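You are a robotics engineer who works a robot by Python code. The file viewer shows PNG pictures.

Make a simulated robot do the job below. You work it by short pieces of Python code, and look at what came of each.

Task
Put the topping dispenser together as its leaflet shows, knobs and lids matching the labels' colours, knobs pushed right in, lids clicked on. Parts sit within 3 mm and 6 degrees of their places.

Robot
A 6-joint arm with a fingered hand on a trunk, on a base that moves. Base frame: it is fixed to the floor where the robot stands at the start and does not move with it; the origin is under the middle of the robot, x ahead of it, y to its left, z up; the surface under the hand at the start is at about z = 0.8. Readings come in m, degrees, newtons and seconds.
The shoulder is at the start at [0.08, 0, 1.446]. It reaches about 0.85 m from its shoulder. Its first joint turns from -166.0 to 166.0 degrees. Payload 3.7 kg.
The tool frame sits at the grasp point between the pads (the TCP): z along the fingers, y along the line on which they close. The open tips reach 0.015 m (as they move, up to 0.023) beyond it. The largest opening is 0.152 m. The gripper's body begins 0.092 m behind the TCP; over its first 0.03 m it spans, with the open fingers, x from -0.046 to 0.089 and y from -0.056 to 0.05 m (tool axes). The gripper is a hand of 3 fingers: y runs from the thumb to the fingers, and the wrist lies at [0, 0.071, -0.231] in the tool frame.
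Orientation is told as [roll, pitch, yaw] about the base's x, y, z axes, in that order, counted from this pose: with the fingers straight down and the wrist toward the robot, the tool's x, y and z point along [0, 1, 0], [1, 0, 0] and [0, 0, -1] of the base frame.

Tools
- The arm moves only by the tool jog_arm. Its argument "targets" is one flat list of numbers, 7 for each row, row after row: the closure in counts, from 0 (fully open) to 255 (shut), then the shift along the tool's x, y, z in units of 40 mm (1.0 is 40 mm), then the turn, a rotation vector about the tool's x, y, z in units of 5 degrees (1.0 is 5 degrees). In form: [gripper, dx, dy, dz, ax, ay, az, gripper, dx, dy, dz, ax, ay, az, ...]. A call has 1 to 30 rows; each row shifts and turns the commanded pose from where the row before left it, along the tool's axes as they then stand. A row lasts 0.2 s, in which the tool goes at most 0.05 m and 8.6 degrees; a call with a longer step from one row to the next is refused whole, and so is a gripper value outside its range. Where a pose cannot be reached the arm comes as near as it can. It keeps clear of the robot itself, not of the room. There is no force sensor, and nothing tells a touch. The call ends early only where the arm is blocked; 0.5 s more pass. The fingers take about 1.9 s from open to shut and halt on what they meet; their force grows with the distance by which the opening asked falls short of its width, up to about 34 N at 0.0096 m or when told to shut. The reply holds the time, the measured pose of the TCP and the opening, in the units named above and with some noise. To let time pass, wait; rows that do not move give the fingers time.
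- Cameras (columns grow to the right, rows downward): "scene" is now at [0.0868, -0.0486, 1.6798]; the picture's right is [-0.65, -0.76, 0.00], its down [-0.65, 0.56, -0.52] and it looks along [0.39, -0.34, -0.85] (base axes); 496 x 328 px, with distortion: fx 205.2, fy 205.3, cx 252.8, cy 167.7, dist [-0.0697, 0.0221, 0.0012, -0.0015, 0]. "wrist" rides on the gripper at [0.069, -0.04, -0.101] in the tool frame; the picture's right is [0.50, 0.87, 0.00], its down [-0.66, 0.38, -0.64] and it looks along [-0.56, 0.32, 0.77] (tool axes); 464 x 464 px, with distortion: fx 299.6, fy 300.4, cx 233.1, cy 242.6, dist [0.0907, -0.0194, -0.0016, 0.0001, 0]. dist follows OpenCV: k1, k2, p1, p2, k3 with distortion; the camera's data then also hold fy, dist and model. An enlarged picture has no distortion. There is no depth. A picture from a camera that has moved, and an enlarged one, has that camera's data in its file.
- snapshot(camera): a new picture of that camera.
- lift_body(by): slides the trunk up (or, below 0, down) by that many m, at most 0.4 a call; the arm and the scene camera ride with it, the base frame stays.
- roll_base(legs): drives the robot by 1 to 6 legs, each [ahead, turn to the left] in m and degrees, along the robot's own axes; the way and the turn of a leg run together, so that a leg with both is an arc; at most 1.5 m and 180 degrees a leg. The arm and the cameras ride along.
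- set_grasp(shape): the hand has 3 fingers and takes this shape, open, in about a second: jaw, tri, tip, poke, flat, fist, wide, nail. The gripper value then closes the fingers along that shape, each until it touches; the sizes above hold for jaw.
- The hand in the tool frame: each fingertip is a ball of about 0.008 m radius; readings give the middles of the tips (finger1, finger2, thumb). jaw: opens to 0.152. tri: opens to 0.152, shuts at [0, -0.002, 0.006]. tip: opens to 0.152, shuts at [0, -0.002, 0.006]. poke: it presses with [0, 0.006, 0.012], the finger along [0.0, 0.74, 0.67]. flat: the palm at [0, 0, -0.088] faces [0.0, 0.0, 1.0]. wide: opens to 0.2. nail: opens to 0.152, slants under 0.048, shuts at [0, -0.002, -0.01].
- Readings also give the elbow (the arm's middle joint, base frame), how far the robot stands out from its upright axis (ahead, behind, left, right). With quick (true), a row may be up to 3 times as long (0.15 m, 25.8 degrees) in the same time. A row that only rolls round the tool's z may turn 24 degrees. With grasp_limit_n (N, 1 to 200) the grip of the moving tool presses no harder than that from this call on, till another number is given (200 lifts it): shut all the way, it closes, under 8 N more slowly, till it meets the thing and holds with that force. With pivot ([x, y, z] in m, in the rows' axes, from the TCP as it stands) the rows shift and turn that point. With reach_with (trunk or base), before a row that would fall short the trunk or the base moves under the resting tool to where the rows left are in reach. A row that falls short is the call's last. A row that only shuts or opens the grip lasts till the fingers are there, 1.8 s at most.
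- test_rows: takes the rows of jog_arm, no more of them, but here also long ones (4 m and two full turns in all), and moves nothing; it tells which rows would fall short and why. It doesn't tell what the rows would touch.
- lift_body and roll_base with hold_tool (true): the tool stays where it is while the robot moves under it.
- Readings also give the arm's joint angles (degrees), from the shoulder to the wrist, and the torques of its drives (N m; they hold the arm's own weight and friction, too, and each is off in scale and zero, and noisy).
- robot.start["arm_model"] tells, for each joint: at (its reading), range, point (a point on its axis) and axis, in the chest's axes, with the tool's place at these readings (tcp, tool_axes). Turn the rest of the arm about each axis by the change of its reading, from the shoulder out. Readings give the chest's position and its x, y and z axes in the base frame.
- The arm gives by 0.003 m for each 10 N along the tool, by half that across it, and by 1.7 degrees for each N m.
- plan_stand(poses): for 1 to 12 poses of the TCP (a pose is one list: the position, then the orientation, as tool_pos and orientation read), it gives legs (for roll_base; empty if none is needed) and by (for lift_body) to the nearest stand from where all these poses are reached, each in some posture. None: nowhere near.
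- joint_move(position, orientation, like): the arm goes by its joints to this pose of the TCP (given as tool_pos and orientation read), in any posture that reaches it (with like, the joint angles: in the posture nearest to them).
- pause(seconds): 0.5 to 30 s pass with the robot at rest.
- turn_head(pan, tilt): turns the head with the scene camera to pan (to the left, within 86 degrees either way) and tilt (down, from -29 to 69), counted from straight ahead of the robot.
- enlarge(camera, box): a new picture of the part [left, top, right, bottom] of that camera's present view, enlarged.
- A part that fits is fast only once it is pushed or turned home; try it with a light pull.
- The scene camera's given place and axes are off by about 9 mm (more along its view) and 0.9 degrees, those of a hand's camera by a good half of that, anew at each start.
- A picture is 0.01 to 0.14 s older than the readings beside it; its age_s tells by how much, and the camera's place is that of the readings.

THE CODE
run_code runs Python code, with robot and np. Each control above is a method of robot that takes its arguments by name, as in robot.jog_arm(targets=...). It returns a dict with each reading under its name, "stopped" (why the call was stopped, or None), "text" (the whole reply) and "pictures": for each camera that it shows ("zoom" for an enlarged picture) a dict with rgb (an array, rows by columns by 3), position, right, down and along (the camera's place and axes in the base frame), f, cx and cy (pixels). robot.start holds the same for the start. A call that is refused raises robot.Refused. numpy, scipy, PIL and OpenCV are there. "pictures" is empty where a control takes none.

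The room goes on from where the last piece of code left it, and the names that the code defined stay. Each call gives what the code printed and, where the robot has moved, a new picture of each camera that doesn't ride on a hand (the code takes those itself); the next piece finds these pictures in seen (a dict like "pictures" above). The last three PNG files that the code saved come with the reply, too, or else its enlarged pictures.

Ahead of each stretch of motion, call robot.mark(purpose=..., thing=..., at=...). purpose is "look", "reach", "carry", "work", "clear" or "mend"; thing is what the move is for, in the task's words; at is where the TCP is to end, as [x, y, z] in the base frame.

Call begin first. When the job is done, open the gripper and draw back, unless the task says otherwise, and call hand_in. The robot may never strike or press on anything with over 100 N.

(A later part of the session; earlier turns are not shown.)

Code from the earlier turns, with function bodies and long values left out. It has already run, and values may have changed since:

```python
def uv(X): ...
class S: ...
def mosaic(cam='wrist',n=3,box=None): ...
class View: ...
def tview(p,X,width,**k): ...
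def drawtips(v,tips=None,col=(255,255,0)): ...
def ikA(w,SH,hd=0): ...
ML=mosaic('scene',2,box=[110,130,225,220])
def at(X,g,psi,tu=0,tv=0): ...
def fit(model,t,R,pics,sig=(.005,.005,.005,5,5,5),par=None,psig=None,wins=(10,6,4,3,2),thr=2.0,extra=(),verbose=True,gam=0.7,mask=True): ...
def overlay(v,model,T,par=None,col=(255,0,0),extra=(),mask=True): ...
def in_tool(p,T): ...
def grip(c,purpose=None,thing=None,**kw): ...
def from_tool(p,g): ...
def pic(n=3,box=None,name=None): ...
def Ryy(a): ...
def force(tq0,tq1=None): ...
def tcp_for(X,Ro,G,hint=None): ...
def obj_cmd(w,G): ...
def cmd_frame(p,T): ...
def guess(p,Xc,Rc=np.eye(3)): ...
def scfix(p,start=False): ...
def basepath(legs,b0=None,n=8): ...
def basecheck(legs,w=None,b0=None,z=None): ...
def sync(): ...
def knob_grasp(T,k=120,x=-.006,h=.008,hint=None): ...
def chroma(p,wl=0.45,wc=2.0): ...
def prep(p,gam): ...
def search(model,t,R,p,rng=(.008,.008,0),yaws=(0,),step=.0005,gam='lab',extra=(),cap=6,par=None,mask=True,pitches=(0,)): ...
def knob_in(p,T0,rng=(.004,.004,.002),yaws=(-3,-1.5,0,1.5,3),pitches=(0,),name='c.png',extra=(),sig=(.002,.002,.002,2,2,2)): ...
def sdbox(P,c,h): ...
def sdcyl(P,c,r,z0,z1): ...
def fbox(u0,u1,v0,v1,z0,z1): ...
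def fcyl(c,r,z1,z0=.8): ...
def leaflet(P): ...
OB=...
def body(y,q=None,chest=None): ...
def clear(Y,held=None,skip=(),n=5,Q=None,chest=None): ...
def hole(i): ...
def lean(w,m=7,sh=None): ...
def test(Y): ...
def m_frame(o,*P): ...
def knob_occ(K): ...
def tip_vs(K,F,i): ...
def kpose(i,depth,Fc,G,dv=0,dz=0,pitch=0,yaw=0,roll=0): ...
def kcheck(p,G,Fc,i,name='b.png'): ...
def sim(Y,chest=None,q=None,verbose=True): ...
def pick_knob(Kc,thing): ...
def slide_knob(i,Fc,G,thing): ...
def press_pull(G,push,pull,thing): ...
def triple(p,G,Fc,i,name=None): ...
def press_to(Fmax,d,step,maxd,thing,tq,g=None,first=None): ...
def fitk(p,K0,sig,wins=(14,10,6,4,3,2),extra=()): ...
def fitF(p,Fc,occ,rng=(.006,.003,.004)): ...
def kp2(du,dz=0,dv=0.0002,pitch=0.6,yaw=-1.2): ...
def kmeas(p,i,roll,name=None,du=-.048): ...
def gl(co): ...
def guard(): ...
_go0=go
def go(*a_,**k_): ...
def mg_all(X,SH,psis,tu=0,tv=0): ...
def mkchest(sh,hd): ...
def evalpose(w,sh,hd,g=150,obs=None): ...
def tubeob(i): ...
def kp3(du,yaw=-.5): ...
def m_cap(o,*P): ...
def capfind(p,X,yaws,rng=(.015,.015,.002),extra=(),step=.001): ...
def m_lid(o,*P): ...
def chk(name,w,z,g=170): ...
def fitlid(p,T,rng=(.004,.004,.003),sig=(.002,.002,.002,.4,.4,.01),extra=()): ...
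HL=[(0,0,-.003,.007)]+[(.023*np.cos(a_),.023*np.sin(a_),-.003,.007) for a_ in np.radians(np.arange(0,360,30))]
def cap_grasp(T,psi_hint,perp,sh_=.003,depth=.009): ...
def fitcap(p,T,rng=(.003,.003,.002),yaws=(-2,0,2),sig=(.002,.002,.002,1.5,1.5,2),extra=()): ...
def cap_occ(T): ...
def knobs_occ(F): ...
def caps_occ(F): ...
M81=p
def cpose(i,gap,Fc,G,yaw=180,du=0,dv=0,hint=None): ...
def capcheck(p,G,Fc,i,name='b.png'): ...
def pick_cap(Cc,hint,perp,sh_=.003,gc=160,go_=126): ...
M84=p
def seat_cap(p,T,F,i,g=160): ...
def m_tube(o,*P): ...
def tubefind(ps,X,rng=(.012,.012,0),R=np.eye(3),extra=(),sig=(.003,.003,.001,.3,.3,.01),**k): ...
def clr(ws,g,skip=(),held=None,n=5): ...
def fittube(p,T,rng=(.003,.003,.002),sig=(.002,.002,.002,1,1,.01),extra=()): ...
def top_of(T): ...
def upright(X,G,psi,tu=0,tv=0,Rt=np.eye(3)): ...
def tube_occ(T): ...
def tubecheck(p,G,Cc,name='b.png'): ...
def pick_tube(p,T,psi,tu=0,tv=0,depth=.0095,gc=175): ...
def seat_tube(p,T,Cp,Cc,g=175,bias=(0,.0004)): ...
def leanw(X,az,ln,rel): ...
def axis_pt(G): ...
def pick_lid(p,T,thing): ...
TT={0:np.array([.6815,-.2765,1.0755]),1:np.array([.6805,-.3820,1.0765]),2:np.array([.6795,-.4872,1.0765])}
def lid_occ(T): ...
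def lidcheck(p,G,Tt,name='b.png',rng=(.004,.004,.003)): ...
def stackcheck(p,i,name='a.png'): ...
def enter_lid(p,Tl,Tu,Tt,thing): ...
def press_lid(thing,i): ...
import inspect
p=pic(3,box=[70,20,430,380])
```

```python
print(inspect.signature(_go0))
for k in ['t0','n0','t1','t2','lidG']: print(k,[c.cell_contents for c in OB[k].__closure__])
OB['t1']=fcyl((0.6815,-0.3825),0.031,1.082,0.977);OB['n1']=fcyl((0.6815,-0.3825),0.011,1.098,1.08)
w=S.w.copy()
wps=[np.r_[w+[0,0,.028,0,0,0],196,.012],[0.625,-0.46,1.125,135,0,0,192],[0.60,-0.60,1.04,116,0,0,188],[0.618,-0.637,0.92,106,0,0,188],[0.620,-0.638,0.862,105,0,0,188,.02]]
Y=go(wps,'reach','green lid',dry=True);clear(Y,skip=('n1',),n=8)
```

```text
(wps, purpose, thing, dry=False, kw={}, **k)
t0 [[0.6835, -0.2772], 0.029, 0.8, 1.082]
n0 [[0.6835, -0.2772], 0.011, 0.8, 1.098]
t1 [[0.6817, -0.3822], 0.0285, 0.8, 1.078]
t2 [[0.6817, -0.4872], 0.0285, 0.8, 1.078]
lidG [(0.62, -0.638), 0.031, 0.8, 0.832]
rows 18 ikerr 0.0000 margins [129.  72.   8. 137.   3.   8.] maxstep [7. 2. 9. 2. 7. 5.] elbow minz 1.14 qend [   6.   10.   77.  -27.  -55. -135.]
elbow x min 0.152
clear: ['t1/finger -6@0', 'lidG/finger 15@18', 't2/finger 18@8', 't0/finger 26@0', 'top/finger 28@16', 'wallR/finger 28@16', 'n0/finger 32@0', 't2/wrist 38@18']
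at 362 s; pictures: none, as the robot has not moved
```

```python
wps=[np.r_[w+[0,0,.026,0,0,0],196,.012],[0.64,-0.45,1.125,137,0,0,192],[0.60,-0.58,1.06,118,0,0,188],[0.618,-0.637,0.93,106,0,0,188],[0.620,-0.638,0.862,105,0,0,188,.02]]
Y=go(wps,'reach','green lid',dry=True);clear(Y,skip=('n1','t1'),n=8)
Q,_=sim(Y,verbose=False);print(np.c_[Y[:,:4],Q].round(2))
```

```text
rows 17 ikerr 0.0000 margins [129.  72.  10. 137.   3.   9.] maxstep [7. 2. 9. 2. 7. 5.] elbow minz 1.14 qend [   6.   10.   77.  -27.  -55. -135.]
elbow x min 0.150
clear: ['lidG/finger 15@17', 't2/finger 15@7', 't0/finger 26@0', 'top/finger 29@15', 'wallR/finger 29@15', 'n0/finger 32@0', 't2/wrist 38@17', 'table/finger 42@17']
[[   0.68   -0.38    1.09  146.    -35.33   10.49    0.    129.27  -23.04 -104.35 -157.7 ]
 [   0.68   -0.38    1.09  146.    -35.33   10.88    0.    129.6   -23.11 -105.   -157.98]
 [   0.68   -0.38    1.1   146.    -35.33   12.03    0.    130.5   -23.35 -106.89 -158.83]
 [   0.68   -0.39    1.11  145.22  -34.26   13.06    0.    132.18  -23.48 -109.29 -160.08]
 [   0.66   -0.41    1.12  142.33  -30.1    12.67    0.    135.04  -22.88 -111.27 -161.65]
 [   0.65   -0.44    1.12  137.88  -23.34   11.37    0.    137.43  -21.34 -111.83 -163.1 ]
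 [   0.63   -0.48    1.11  133.09  -16.44    9.61    0.    137.01  -19.6  -109.4  -163.33]
 [   0.62   -0.51    1.09  128.07   -9.89    7.88    0.    134.23  -18.16 -104.84 -162.68]
 [   0.61   -0.55    1.08  123.04   -3.64    6.97    0.    130.47  -17.08 -100.15 -162.01]
 [   0.6    -0.58    1.06  118.44    1.08    6.44    0.    125.19  -16.79  -94.57 -160.38]
 [   0.61   -0.6     1.02  114.66    3.36    5.97    0.    117.93  -17.64  -87.54 -156.97]
 [   0.61   -0.61    0.99  111.31    4.44    6.14    0.    109.22  -19.27  -80.06 -152.37]
 [   0.61   -0.63    0.95  108.11    5.38    7.23    0.     99.89  -21.25  -73.05 -147.4 ]
 [   0.62   -0.64    0.92  106.16    5.85    8.24    0.     92.27  -22.97  -67.47 -143.35]
 [   0.62   -0.64    0.9   105.59    5.87    8.6     0.     87.14  -24.15  -63.32 -140.7 ]
 [   0.62   -0.64    0.88  105.29    5.8     9.      0.     82.27  -25.38  -59.41 -138.19]
 [   0.62   -0.64    0.87  105.07    5.74    9.49    0.     78.37  -26.47  -56.47 -136.14]
 [   0.62   -0.64    0.86  105.      5.73    9.7     0.     76.97  -26.88  -55.44 -135.39]]
at 362 s; pictures: none, as the robot has not moved
```

```python
wps=[np.r_[w+[0,0,.027,0,0,0],196,.012],[0.645,-0.44,1.123,139,0,0,192],[0.60,-0.58,1.06,118,0,0,188],[0.618,-0.637,0.93,106,0,0,188],[0.620,-0.638,0.862,105,0,0,188,.02]]
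Y=go(wps,'reach','green lid',dry=True,blend=.35)
Q,_=sim(Y,verbose=False)
for k in range(6): 
    C,rad,nm=body(Y[k],Q[k],None);print(k,Y[k,:3],((OB['n1'](C)-rad).min()*1e3).round(1))
```

```text
rows 16 ikerr 0.0000 margins [129.  72.  10. 137.   3.   9.] maxstep [ 7.  2. 10.  2.  8.  5.] elbow minz 1.14 qend [   6.   10.   77.  -27.  -55. -135.]
elbow x min 0.150
0 [ 0.6812 -0.3798  1.0908] 4.1
1 [ 0.6812 -0.3798  1.0984] 4.1
2 [ 0.6812 -0.3798  1.1101] 5.5
3 [ 0.6742 -0.3915  1.1188] 7.0
4 [ 0.654  -0.425   1.1217] 15.8
5 [ 0.6389 -0.459   1.1145] 35.2
at 362 s; pictures: none, as the robot has not moved
```

```python
go(wps,'reach','green lid',blend=.35)
p=chroma(pic(2,box=[90,60,410,380]))
T=fitlid(p,guess(p,np.array([0.620,-0.638,0.8135]),np.eye(3)),rng=(.008,.008,.004))
print(T[0],in_tool(p,T)[0])
drawtips(overlay(View(p,T[0],0.16,size=800,gamma=0.8),m_lid,T)).save('a.png')
```

```text
rows 16 ikerr 0.0000 margins [129.  72.  10. 137.   3.   9.] maxstep [ 7.  2. 10.  2.  8.  5.] elbow minz 1.14 qend [   6.   10.   77.  -27.  -55. -135.]
elbow x min 0.150
cmd [  0.62   -0.638   0.862 105.      0.      0.   ] meas-cmd mm/deg [ 3.2 -2.   2.4  0.3 -0.3  0.1] width 0.0392 q [   5.9   10.2   77.1  -26.4  -56.1 -136.5] 
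tips [[0.0241, 0.0139, 0.0056], [-0.0243, 0.0137, 0.0061], [0.0005, -0.0282, 0.0057]] chest [ 0.2649 -0.3013  1.4731] tq [0.01, 7.22, 1.46, 6.69, -0.58, 0.83, 0.1] out [0.546, 0.268, 0.304, 0.304]
fit [ 0.6205 -0.6388  0.8129] shift mm [ 0.5  0.1 -1.1] turn [-0.1  0.   0. ] +- [0.2 0.2 0.4 0.3 0.3 0. ]  n 165/182 med 0.27
[ 0.6205 -0.6388  0.8129] [-0.0002  0.0027  0.0529]
at 365 s; pictures: scene, a.png
```

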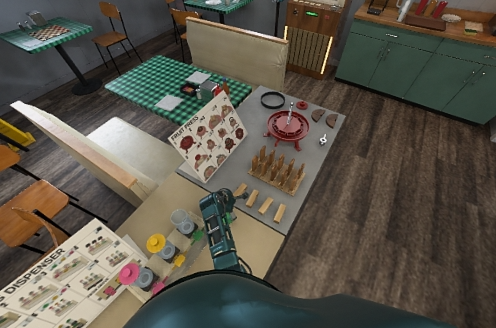

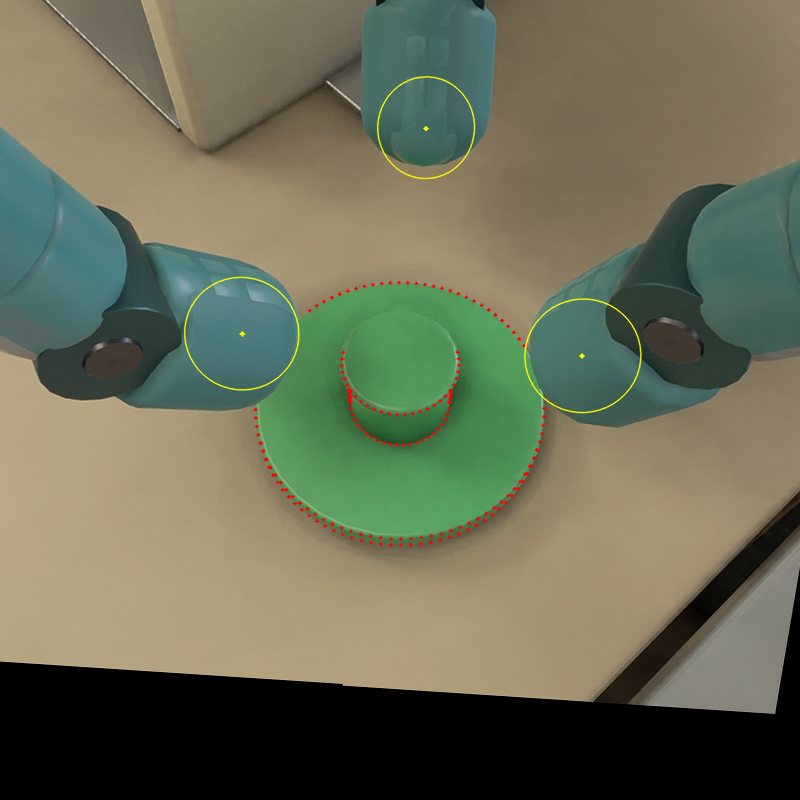

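```python
p,T,G=pick_lid(p,T,'green lid')
print(G)
if G is not None: GL=G
```

```text
rows 4 ikerr 0.0000 margins [158.  76.  65. 134.  61.  38.] maxstep [0. 1. 4. 1. 3. 2.] elbow minz 1.14 qend [   5.   11.   67.  -30.  -48. -130.]
elbow x min 0.171
cmd [  0.6195  -0.6354   0.8259 105.       0.       0.    ] meas-cmd mm/deg [ 1.4 -2.4  3.4 -0.2 -0.1  0.1] width 0.0364 q [   5.6   11.4   67.3  -30.   -48.7 -130.5] 
tips [[0.022, 0.013, 0.005], [-0.0223, 0.0132, 0.006], [0.0002, -0.0274, 0.006]] chest [ 0.2649 -0.3014  1.4731] tq [-0.7, 7.61, 1.96, 6.48, -0.57, 0.79, 0.03] out [0.541, 0.268, 0.304, 0.304]
fit [ 0.6199 -0.6377  0.8122] shift mm [ 0.4  0.3 -1.1] turn [-0.2 -0.1  0. ] +- [0.2 0.2 0.4 0.3 0.3 0. ]  n 147/160 med 0.25
in tool [-0.0012 -0.0005  0.0167]
cmd [  0.6195  -0.6354   0.8259 105.       0.       0.    ] meas-cmd mm/deg [ 1.4 -2.3  3.6 -0.2 -0.1  0.1] width 0.0178 q [   5.6   11.3   67.4  -30.   -48.7 -130.5] 
tips [[0.0141, 0.0079, 0.0063], [-0.0151, 0.0084, 0.0066], [0.0006, -0.0161, 0.0065]] chest [ 0.2648 -0.3013  1.4731] tq [-0.06, 7.63, 1.69, 6.31, -0.5, 0.74, 0.02] out [0.536, 0.268, 0.304, 0.304]
fit [ 0.6191 -0.636   0.8135] shift mm [ 0.4  0.1 -0.6] turn [ 1.7  0.2 -0. ] +- [0.2 0.2 0.4 0.5 0.5 0. ]  n 94/116 med 0.44
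in tool [-0.0008  0.0012  0.0156] [ 1.4721  0.3316 -0.0891]
(array([-0.0008,  0.0012,  0.0156]), array([[-0.9659, -0.2587,  0.0044],
       [-0.2588,  0.9656, -0.0261],
       [ 0.0025, -0.0264, -0.9996]]))
at 368 s; pictures: scene, b.png
```

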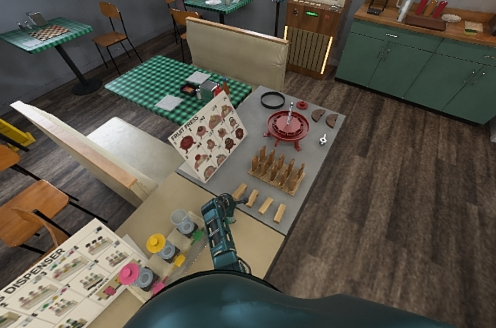

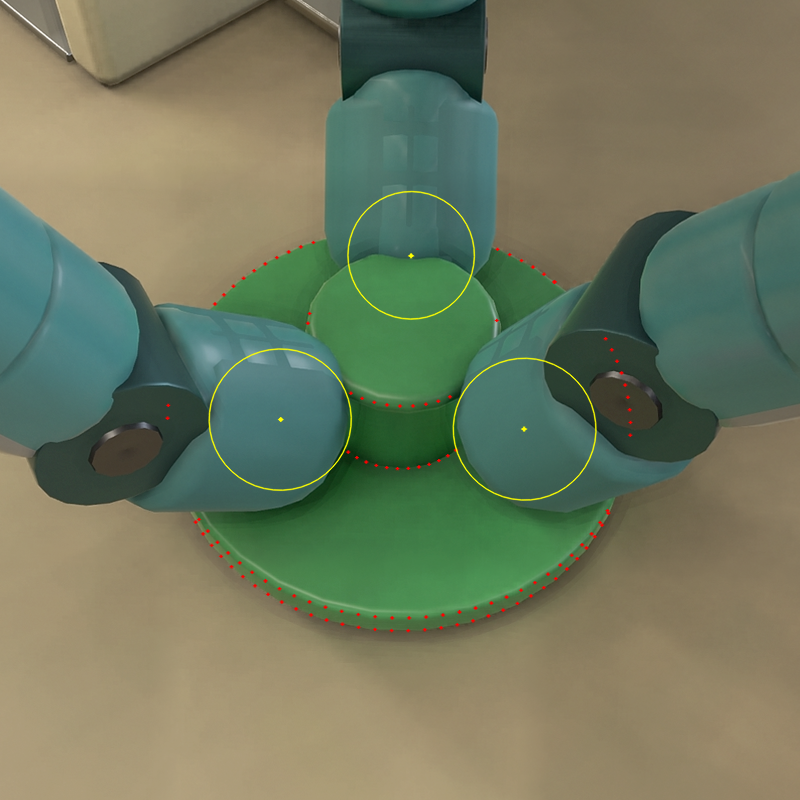

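```python
OB.pop('lidG',None)
w=S.w.copy()
for psi in (128,131,134):
    e=upright(TT[2]+[.001,.001,.0145],GL,psi);print(e)
    wps=[np.r_[w+[0,0,.03,0,0,0],236,.02],[0.625,-0.625,0.96,110,0,0,236],[0.64,-0.595,1.075,118,0,0,236],np.r_[e+[-.012,-.045,.009,-5,0,0],236,.03],np.r_[e,236,.012]]
    Y=go(wps,'carry','green lid',dry=True,blend=.35);clear(Y,held=(GL,HL),skip=('table',),n=8)
```

```text
[  0.6804  -0.4873   1.1066 128.       0.7232  -1.334 ]
rows 15 ikerr 0.0000 margins [145.  74.  21. 135.  10.  12.] maxstep [ 4.  2. 10.  3.  7.  6.] elbow minz 1.14 qend [ -19.   15.  126.  -25. -105. -157.]
elbow x min 0.162
clear: ['t2/held 3@15', 't2/finger 13@15', 'top/finger 29@3', 'wallR/finger 29@3', 't2/wrist 35@0', 'wallR/palm 38@0', 'top/palm 43@0', 't1/held 43@15']
[  0.6805  -0.4873   1.1066 131.       0.792   -1.2944]
rows 15 ikerr 0.0000 margins [146.  74.  20. 135.  10.  11.] maxstep [ 4.  2. 10.  3.  7.  6.] elbow minz 1.14 qend [ -18.   15.  127.  -22. -104. -159.]
elbow x min 0.162
clear: ['t2/held 3@15', 't2/finger 13@15', 'top/finger 29@3', 'wallR/finger 29@3', 't2/wrist 35@0', 'wallR/palm 38@0', 'top/palm 43@0', 't1/held 43@15']
[  0.6805  -0.4873   1.1066 134.       0.8586  -1.2511]
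rows 15 ikerr 0.0000 margins [146.  74.  20. 135.  11.   9.] maxstep [ 4.  2. 10.  3.  7.  6.] elbow minz 1.14 qend [ -18.   14.  127.  -20. -104. -162.]
elbow x min 0.162
clear: ['t2/held 3@15', 't2/finger 13@15', 'top/finger 29@3', 'wallR/finger 29@3', 't2/wrist 35@0', 'wallR/palm 38@0', 'top/palm 43@0', 't1/held 43@15']
at 368 s; pictures: none, as the robot has not moved
```

```python
e=upright(TT[2]+[.001,.001,.0155],GL,129)
wps=[np.r_[w+[0,0,.03,0,0,0],236,.02],[0.625,-0.625,0.96,110,0,0,236],[0.64,-0.595,1.075,118,0,0,236],np.r_[e+[-.012,-.045,.009,-5,0,0],236,.03],np.r_[e,236,.012]]
go(wps,'carry','green lid',blend=.35)
p=pic(4,box=[70,20,430,380]);Tl,Tu=lidcheck(p,GL,TT[2])
```

```text
rows 15 ikerr 0.0000 margins [145.  74.  20. 135.  10.  12.] maxstep [ 4.  2. 10.  3.  7.  6.] elbow minz 1.14 qend [ -19.   15.  127.  -24. -105. -158.]
elbow x min 0.162
cmd [  0.6804  -0.4873   1.1076 129.       0.7463  -1.3212] meas-cmd mm/deg [ 3.3 -0.9  2.   0.2 -0.2 -0. ] width 0.0186 q [ -18.6   15.9  126.1  -23.8 -105.2 -158.6] 
tips [[0.0141, 0.0079, 0.0063], [-0.015, 0.008, 0.0051], [0.0006, -0.0161, 0.0065]] chest [ 0.2649 -0.3012  1.4731] tq [0.0, 8.72, 2.16, 5.29, -0.45, 0.85, 0.0] out [0.514, 0.268, 0.304, 0.304]
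fit [ 0.6829 -0.4904  1.0952] shift mm [ 0.1 -0.  -0.2] turn [-0.2  0.1  0. ] +- [0.1 0.2 0.4 0.5 0.4 0. ]  n 77/113 med 0.43
fit [ 0.6811 -0.4879  0.978 ] shift mm [ 0.5  0.  -1. ] turn [-0.2 -0.4  0. ] +- [0.1 0.1 0.4 0.1 0.1 0. ]  n 221/258 med 0.16
lid top - tube top [ 1.9 -3.  18. ] lid lean [0.4 0.3] tube lean [-0.1  0.3] in tool [-0.001   0.0011  0.0157]
at 371 s; pictures: scene, b.png
```

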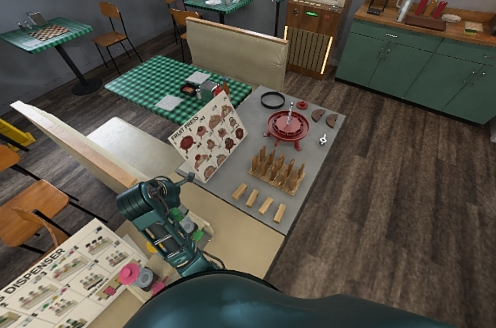

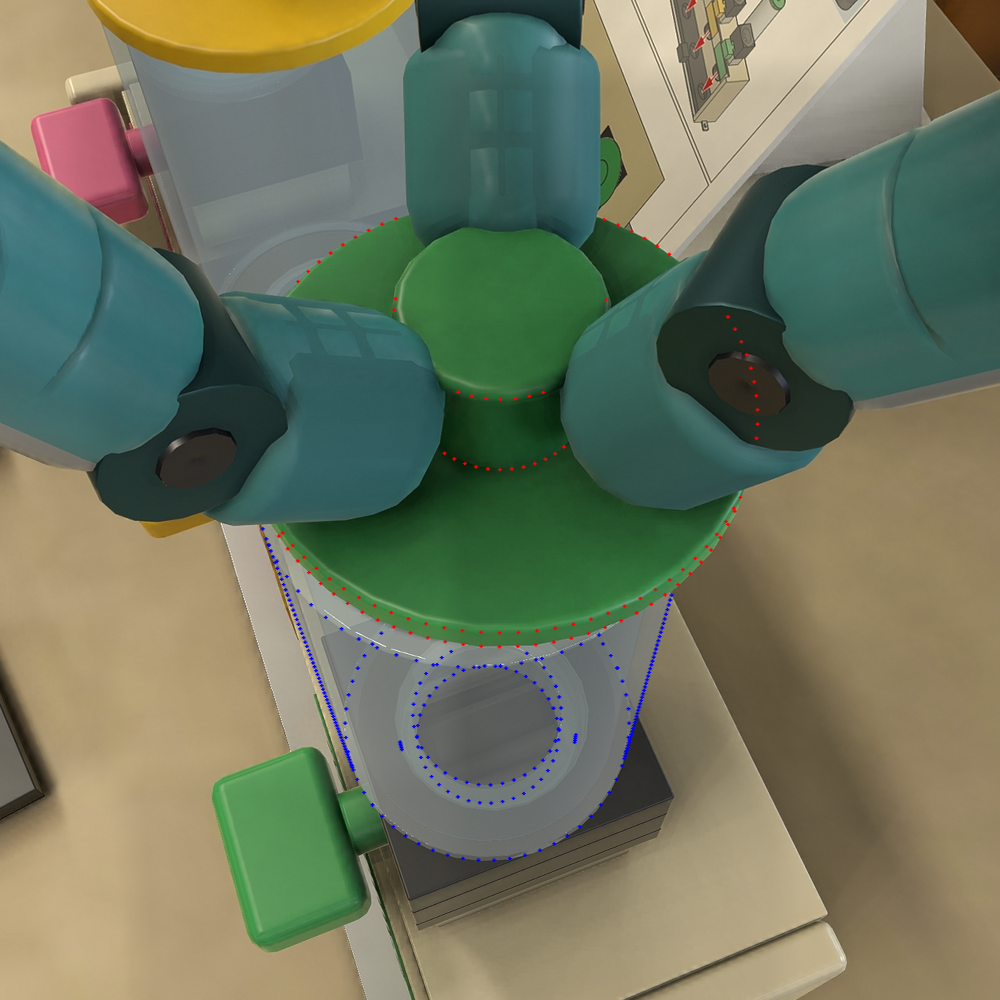

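```python
p,Tl,Tu=enter_lid(p,Tl,Tu,TT[2],'green lid')
```

```text
rows 9 ikerr 0.0000 margins [145.  79.  20. 140.  10.  14.] maxstep [0. 0. 0. 0. 0. 0.] elbow minz 1.15 qend [ -19.   13.  126.  -24. -102. -157.]
elbow x min 0.185
cmd [  0.6788  -0.4847   1.0959 129.       1.0892  -1.3532] meas-cmd mm/deg [ 2.1 -2.6  2.7  0.1 -0.2  0.4] width 0.0185 q [ -18.6   13.7  126.1  -23.2 -103.  -157.2] 
tips [[0.0141, 0.0079, 0.0063], [-0.0146, 0.0082, 0.0061], [0.0002, -0.0166, 0.0046]] chest [ 0.265  -0.3012  1.4731] tq [-0.12, 7.0, 2.02, 5.63, -0.51, 0.98, 0.03] out [0.51, 0.268, 0.304, 0.304]
[-0.2  0.1  1.6]
fit [ 0.679  -0.4874  1.0828] shift mm [ 0.1  0.4 -0.8] turn [-0.9 -1.  -0. ] +- [0.1 0.2 0.4 0.5 0.4 0. ]  n 80/113 med 0.51
fit [ 0.6804 -0.4875  0.978 ] shift mm [ 0.2 -0.5  0.6] turn [-0.3 -0.7 -0. ] +- [0.1 0.1 0.6 0.2 0.1 0. ]  n 200/227 med 0.17
lid top - tube top [-0.6 -0.1  5.6] lid lean [-1.   0.9] tube lean [-0.5  0.1] in tool [-0.001   0.0008  0.0157]
at 373 s; pictures: scene, b.png
```

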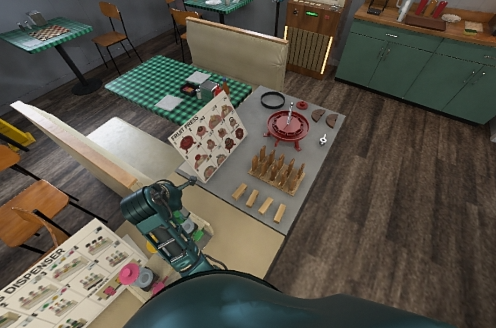

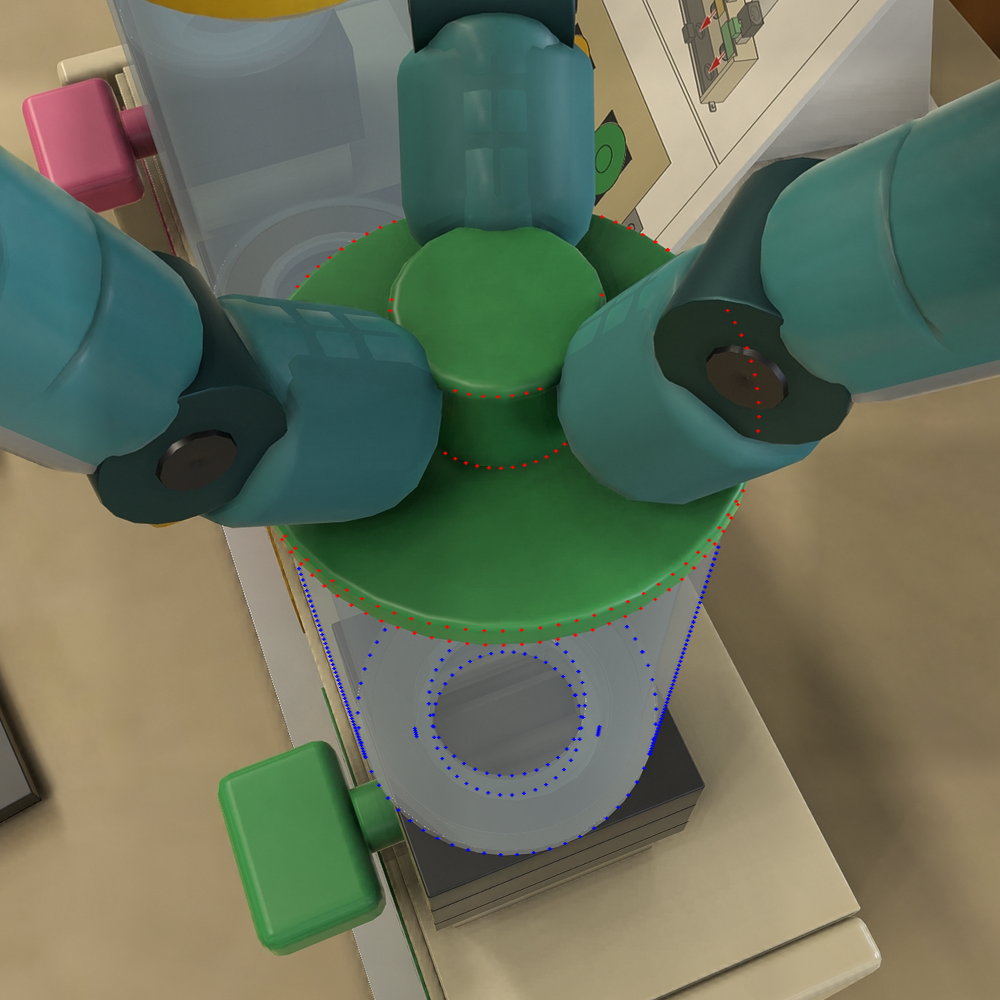

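```python
p,Tl,Tu,Cp=press_lid('green lid',2)
```

```text
rows 6 ikerr 0.0000 margins [145.  78.  21. 140.  13.  15.] maxstep [0. 0. 0. 0. 1. 0.] elbow minz 1.15 qend [ -19.   12.  125.  -24. -100. -156.]
elbow x min 0.178
cmd [  0.6788  -0.4847   1.0847 129.       1.0892  -1.3532] meas-cmd mm/deg [ 2.8 -2.2  9.4 -0.   0.5  0. ] width 0.0197 q [ -18.6   13.1  125.6  -23.1 -101.4 -156.5] 
tips [[0.0138, 0.0079, 0.0047], [-0.0156, 0.0085, 0.0057], [0.0002, -0.0166, 0.0046]] chest [ 0.2642 -0.2995  1.4741] tq [0.62, 1.79, 1.63, 2.01, -0.19, -0.91, -0.13] out [0.511, 0.268, 0.304, 0.304]
press [ 3.5 -1.3 11.8]
fit [ 0.6808 -0.486   1.08  ] shift mm [-0.2 -0.2  0.3] turn [0.1 0.4 0. ] +- [0.1 0.2 0.4 0.5 0.5 0. ]  n 84/107 med 0.42
fit [ 0.6805 -0.4871  0.9787] shift mm [-0.1 -0.3  0.9] turn [ 0.  -0.3  0. ] +- [0.1 0.1 0.5 0.1 0.1 0. ]  n 193/250 med 0.37
fit [ 0.6817 -0.4869  0.9774] shift mm [ 0.1  0.2 -1.6] turn [ 0.  -0.1 -0. ] +- [0.1 0.1 0.5 0.2 0.2 0.1]  n 259/312 med 0.21
lid top - tube top [0.9 1.2 2.1] tube seat - cap [-1.3 -0.2  1.3] lid [ 0.6808 -0.486   1.08  ] tube lean [-0.3 -0. ]
rows 6 ikerr 0.0000 margins [145.  78.  21. 140.  12.  15.] maxstep [0. 0. 0. 0. 1. 0.] elbow minz 1.15 qend [ -19.   13.  126.  -24. -103. -157.]
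elbow x min 0.178
cmd [  0.6788  -0.4847   1.0984 129.       1.0892  -1.3532] meas-cmd mm/deg [ 0.7  0.2  3.2  0.1 -0.1  0.3] width 0.0189 q [ -18.8   14.   126.4  -23.5 -103.5 -157.3] 
tips [[0.0141, 0.008, 0.0063], [-0.0155, 0.0082, 0.0062], [0.0002, -0.0166, 0.0046]] chest [ 0.267  -0.3006  1.4727] tq [0.62, 7.37, 1.83, 5.78, -0.45, 1.09, -0.04] out [0.51, 0.268, 0.304, 0.304]
pull [ 0.1  0.9 -0.6]
fit [ 0.6804 -0.4854  1.0865] shift mm [-0.1  0.2 -0.3] turn [-0.6 -0.6 -0. ] +- [0.1 0.2 0.4 0.5 0.5 0. ]  n 85/106 med 0.45
fit [ 0.682  -0.4868  0.9828] shift mm [-0.4 -1.2  3.4] turn [-0.7 -0.7  0. ] +- [0.1 0.2 0.9 0.3 0.2 0. ]  n 181/228 med 0.28
fit [ 0.682  -0.4869  0.9787] shift mm [-0.  -0.3  0.9] turn [ 0.1 -0.1  0.1] +- [0.1 0.1 0.6 0.2 0.2 0.1]  n 274/316 med 0.27
lid top - tube top [-0.3  0.2  4.5] tube seat - cap [-0.   0.1  4.1] lid [ 0.6804 -0.4854  1.0865] tube lean [-0.7  0.7]
at 377 s; pictures: scene, b.png, a.png
```

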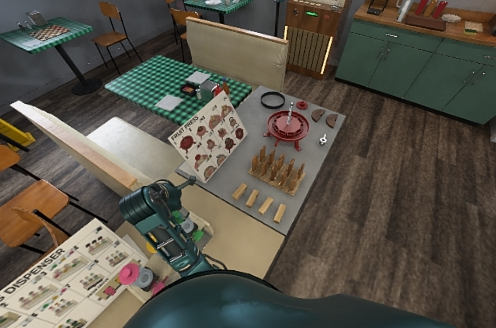

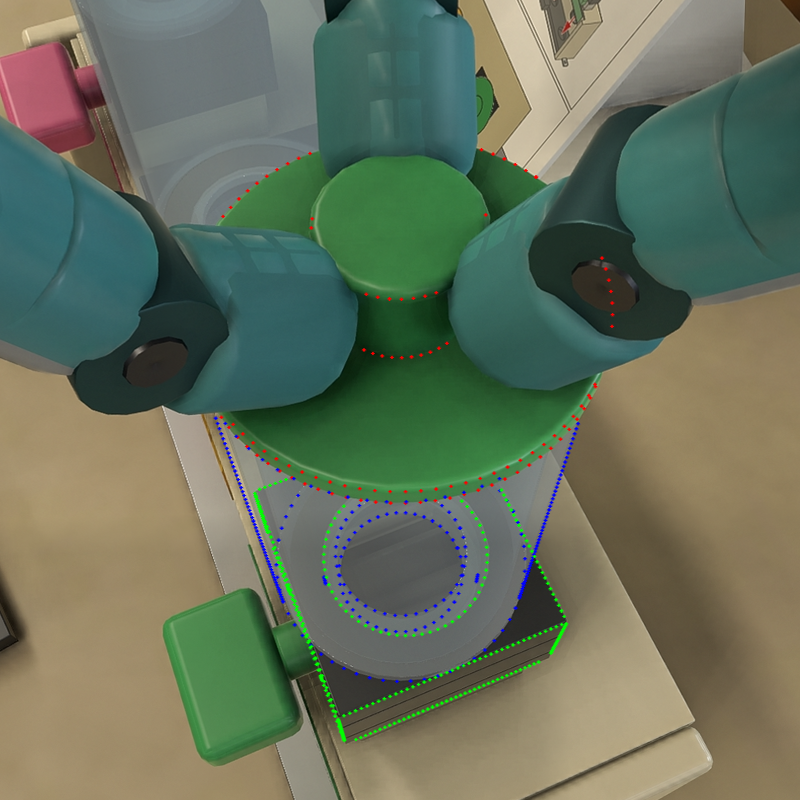

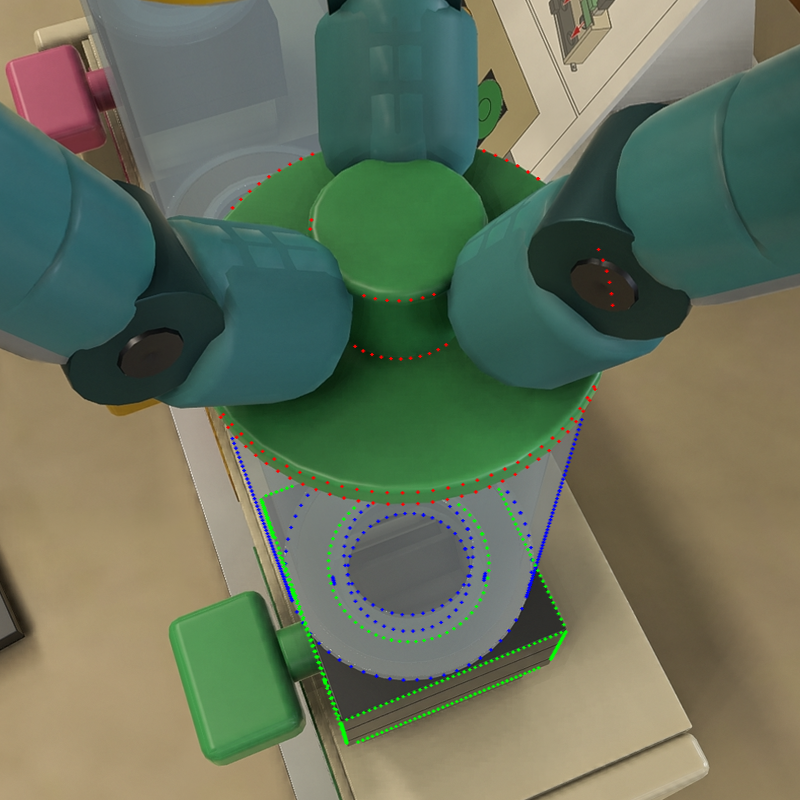

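```python
go([np.r_[S.w+[.0006,-.0008,-.007,0,0,0],236,.003]],'work','green lid')
p=pic(3,box=[70,20,430,380]);Tl,Tu,Cp=stackcheck(p,2)
```

```text
rows 5 ikerr 0.0000 margins [145.  78.  20. 140.  12.  15.] maxstep [0. 0. 0. 0. 1. 0.] elbow minz 1.15 qend [ -19.   12.  126.  -24. -102. -157.]
elbow x min 0.182
cmd [  0.6794  -0.4855   1.0914 129.       1.0892  -1.3532] meas-cmd mm/deg [ 2.2 -2.   5.1  0.1  0.2  0.3] width 0.0184 q [ -18.6   13.5  125.6  -23.2 -102.2 -156.9] 
tips [[0.0141, 0.008, 0.0063], [-0.015, 0.0083, 0.0048], [0.0002, -0.0166, 0.0046]] chest [ 0.2665 -0.3004  1.4727] tq [0.28, 6.83, 1.86, 4.26, -0.3, 0.41, 0.01] out [0.511, 0.268, 0.304, 0.304]
fit [ 0.6801 -0.4885  1.0803] shift mm [-0.1  0.2 -0.6] turn [-0.2 -0.1 -0. ] +- [0.1 0.2 0.4 0.5 0.5 0. ]  n 84/109 med 0.38
fit [ 0.6806 -0.4892  0.9771] shift mm [-0.  -0.6  1.8] turn [-0.3 -0.3 -0. ] +- [0.1 0.2 0.8 0.2 0.1 0. ]  n 203/228 med 0.16
fit [ 0.681  -0.4885  0.9769] shift mm [ 0.  -0.3  1.2] turn [-0.  -0.1  0.2] +- [0.1 0.1 0.6 0.2 0.2 0.1]  n 268/310 med 0.34
lid top - tube top [0.1 0.3 4. ] tube seat - cap [-0.4 -0.7  0.1] lid [ 0.6801 -0.4885  1.0803] tube lean [-0.3  0.3]
at 378 s; pictures: scene, a.png
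```

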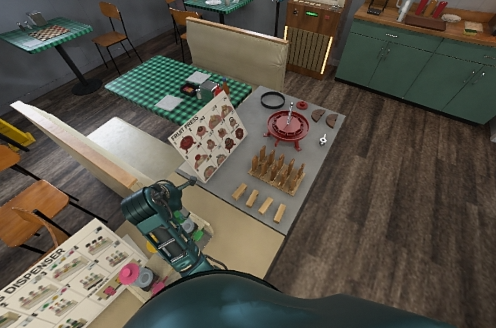

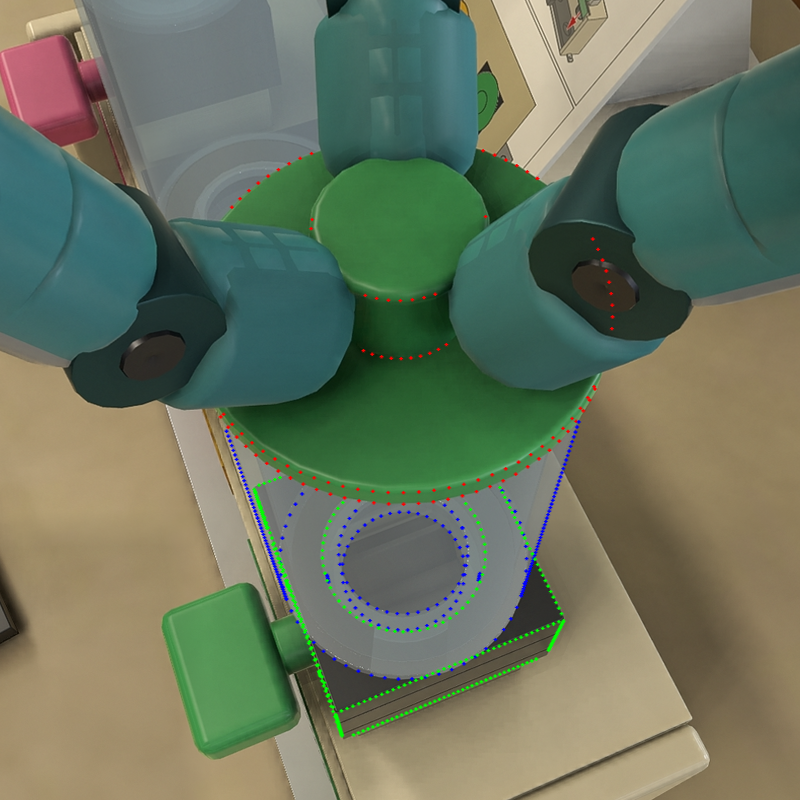

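```python
grip(196,'clear','green lid')
OB['t2']=fcyl((0.681,-0.4875),0.031,1.082,0.977);OB['n2']=fcyl((0.681,-0.4875),0.011,1.098,1.08)
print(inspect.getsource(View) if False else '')
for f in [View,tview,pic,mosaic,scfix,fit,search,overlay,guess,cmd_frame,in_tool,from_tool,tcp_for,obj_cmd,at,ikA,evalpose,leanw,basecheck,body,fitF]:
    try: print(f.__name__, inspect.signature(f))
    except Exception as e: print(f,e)
print(type(ML),ML.keys() if hasattr(ML,'keys') else '')
from PIL import Image
Image.fromarray(np.clip(ML['rgb'],0,255).astype(np.uint8)).save('a.png');print(ML['rgb'].shape)
```

```text
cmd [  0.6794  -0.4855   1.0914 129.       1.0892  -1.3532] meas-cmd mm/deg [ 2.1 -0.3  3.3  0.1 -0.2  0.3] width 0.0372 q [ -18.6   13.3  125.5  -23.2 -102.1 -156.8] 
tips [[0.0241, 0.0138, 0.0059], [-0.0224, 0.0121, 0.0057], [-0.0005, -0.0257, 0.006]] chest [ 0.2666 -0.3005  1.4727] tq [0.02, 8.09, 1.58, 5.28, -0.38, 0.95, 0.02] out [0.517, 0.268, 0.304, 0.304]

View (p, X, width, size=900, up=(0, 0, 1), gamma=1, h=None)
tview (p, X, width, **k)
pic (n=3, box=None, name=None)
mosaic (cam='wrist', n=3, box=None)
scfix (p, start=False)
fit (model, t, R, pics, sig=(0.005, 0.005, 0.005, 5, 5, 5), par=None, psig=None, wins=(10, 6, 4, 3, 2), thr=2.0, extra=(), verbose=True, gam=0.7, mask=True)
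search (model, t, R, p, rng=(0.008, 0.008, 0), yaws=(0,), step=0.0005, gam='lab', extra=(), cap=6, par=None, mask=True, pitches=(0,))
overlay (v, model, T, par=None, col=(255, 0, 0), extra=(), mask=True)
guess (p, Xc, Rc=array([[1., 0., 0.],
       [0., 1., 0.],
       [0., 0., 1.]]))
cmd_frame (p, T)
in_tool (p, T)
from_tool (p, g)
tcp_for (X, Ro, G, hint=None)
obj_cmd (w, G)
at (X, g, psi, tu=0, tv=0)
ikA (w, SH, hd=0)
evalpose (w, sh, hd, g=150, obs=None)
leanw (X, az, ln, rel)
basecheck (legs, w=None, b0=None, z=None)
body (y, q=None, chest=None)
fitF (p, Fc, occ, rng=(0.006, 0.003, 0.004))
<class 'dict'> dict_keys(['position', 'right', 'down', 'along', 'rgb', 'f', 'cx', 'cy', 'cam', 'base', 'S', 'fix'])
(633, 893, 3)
at 380 s; pictures: scene, a.png
```

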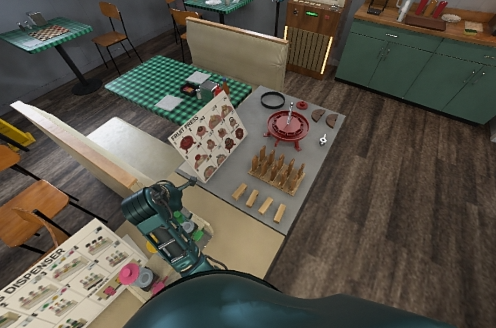

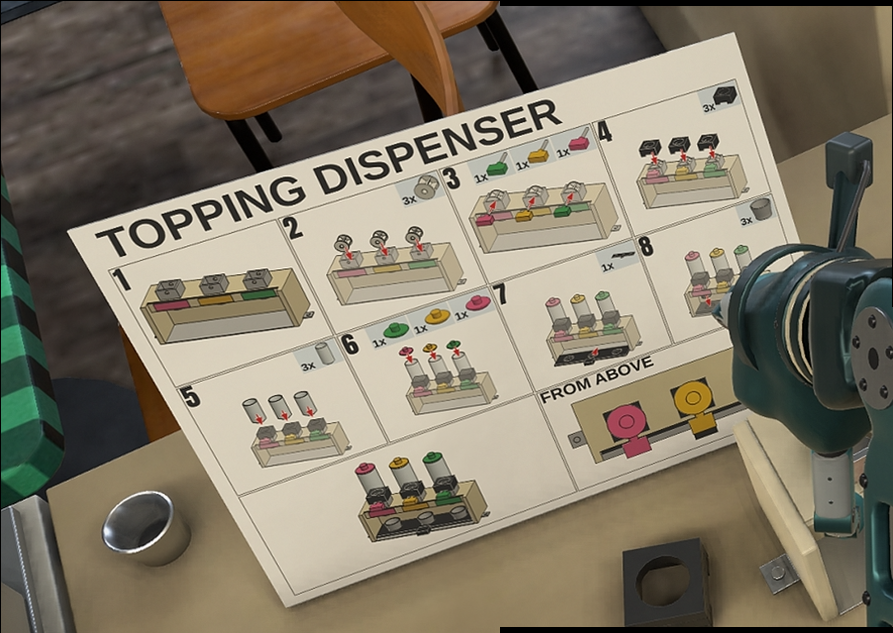

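```python
def sv(p,name,gam=1):
    a=np.clip(p['rgb'],0,255)/255.;Image.fromarray((a**gam*255).astype(np.uint8)).save(name);print(name,a.shape,p['cam'],uv(np.array(p['position'])).round(3))
sv(M81,'a.png');sv(M84,'b.png')
p=pic(2);sv(p,'c.png')
```

```text
a.png (1255, 1269, 3) wrist [ 0.683 -0.457  1.073]
b.png (1255, 1269, 3) wrist [ 0.641 -0.349  1.086]
c.png (850, 855, 3) wrist [ 0.65  -0.561  1.197]
at 380 s; pictures: a.png, b.png, c.png
```

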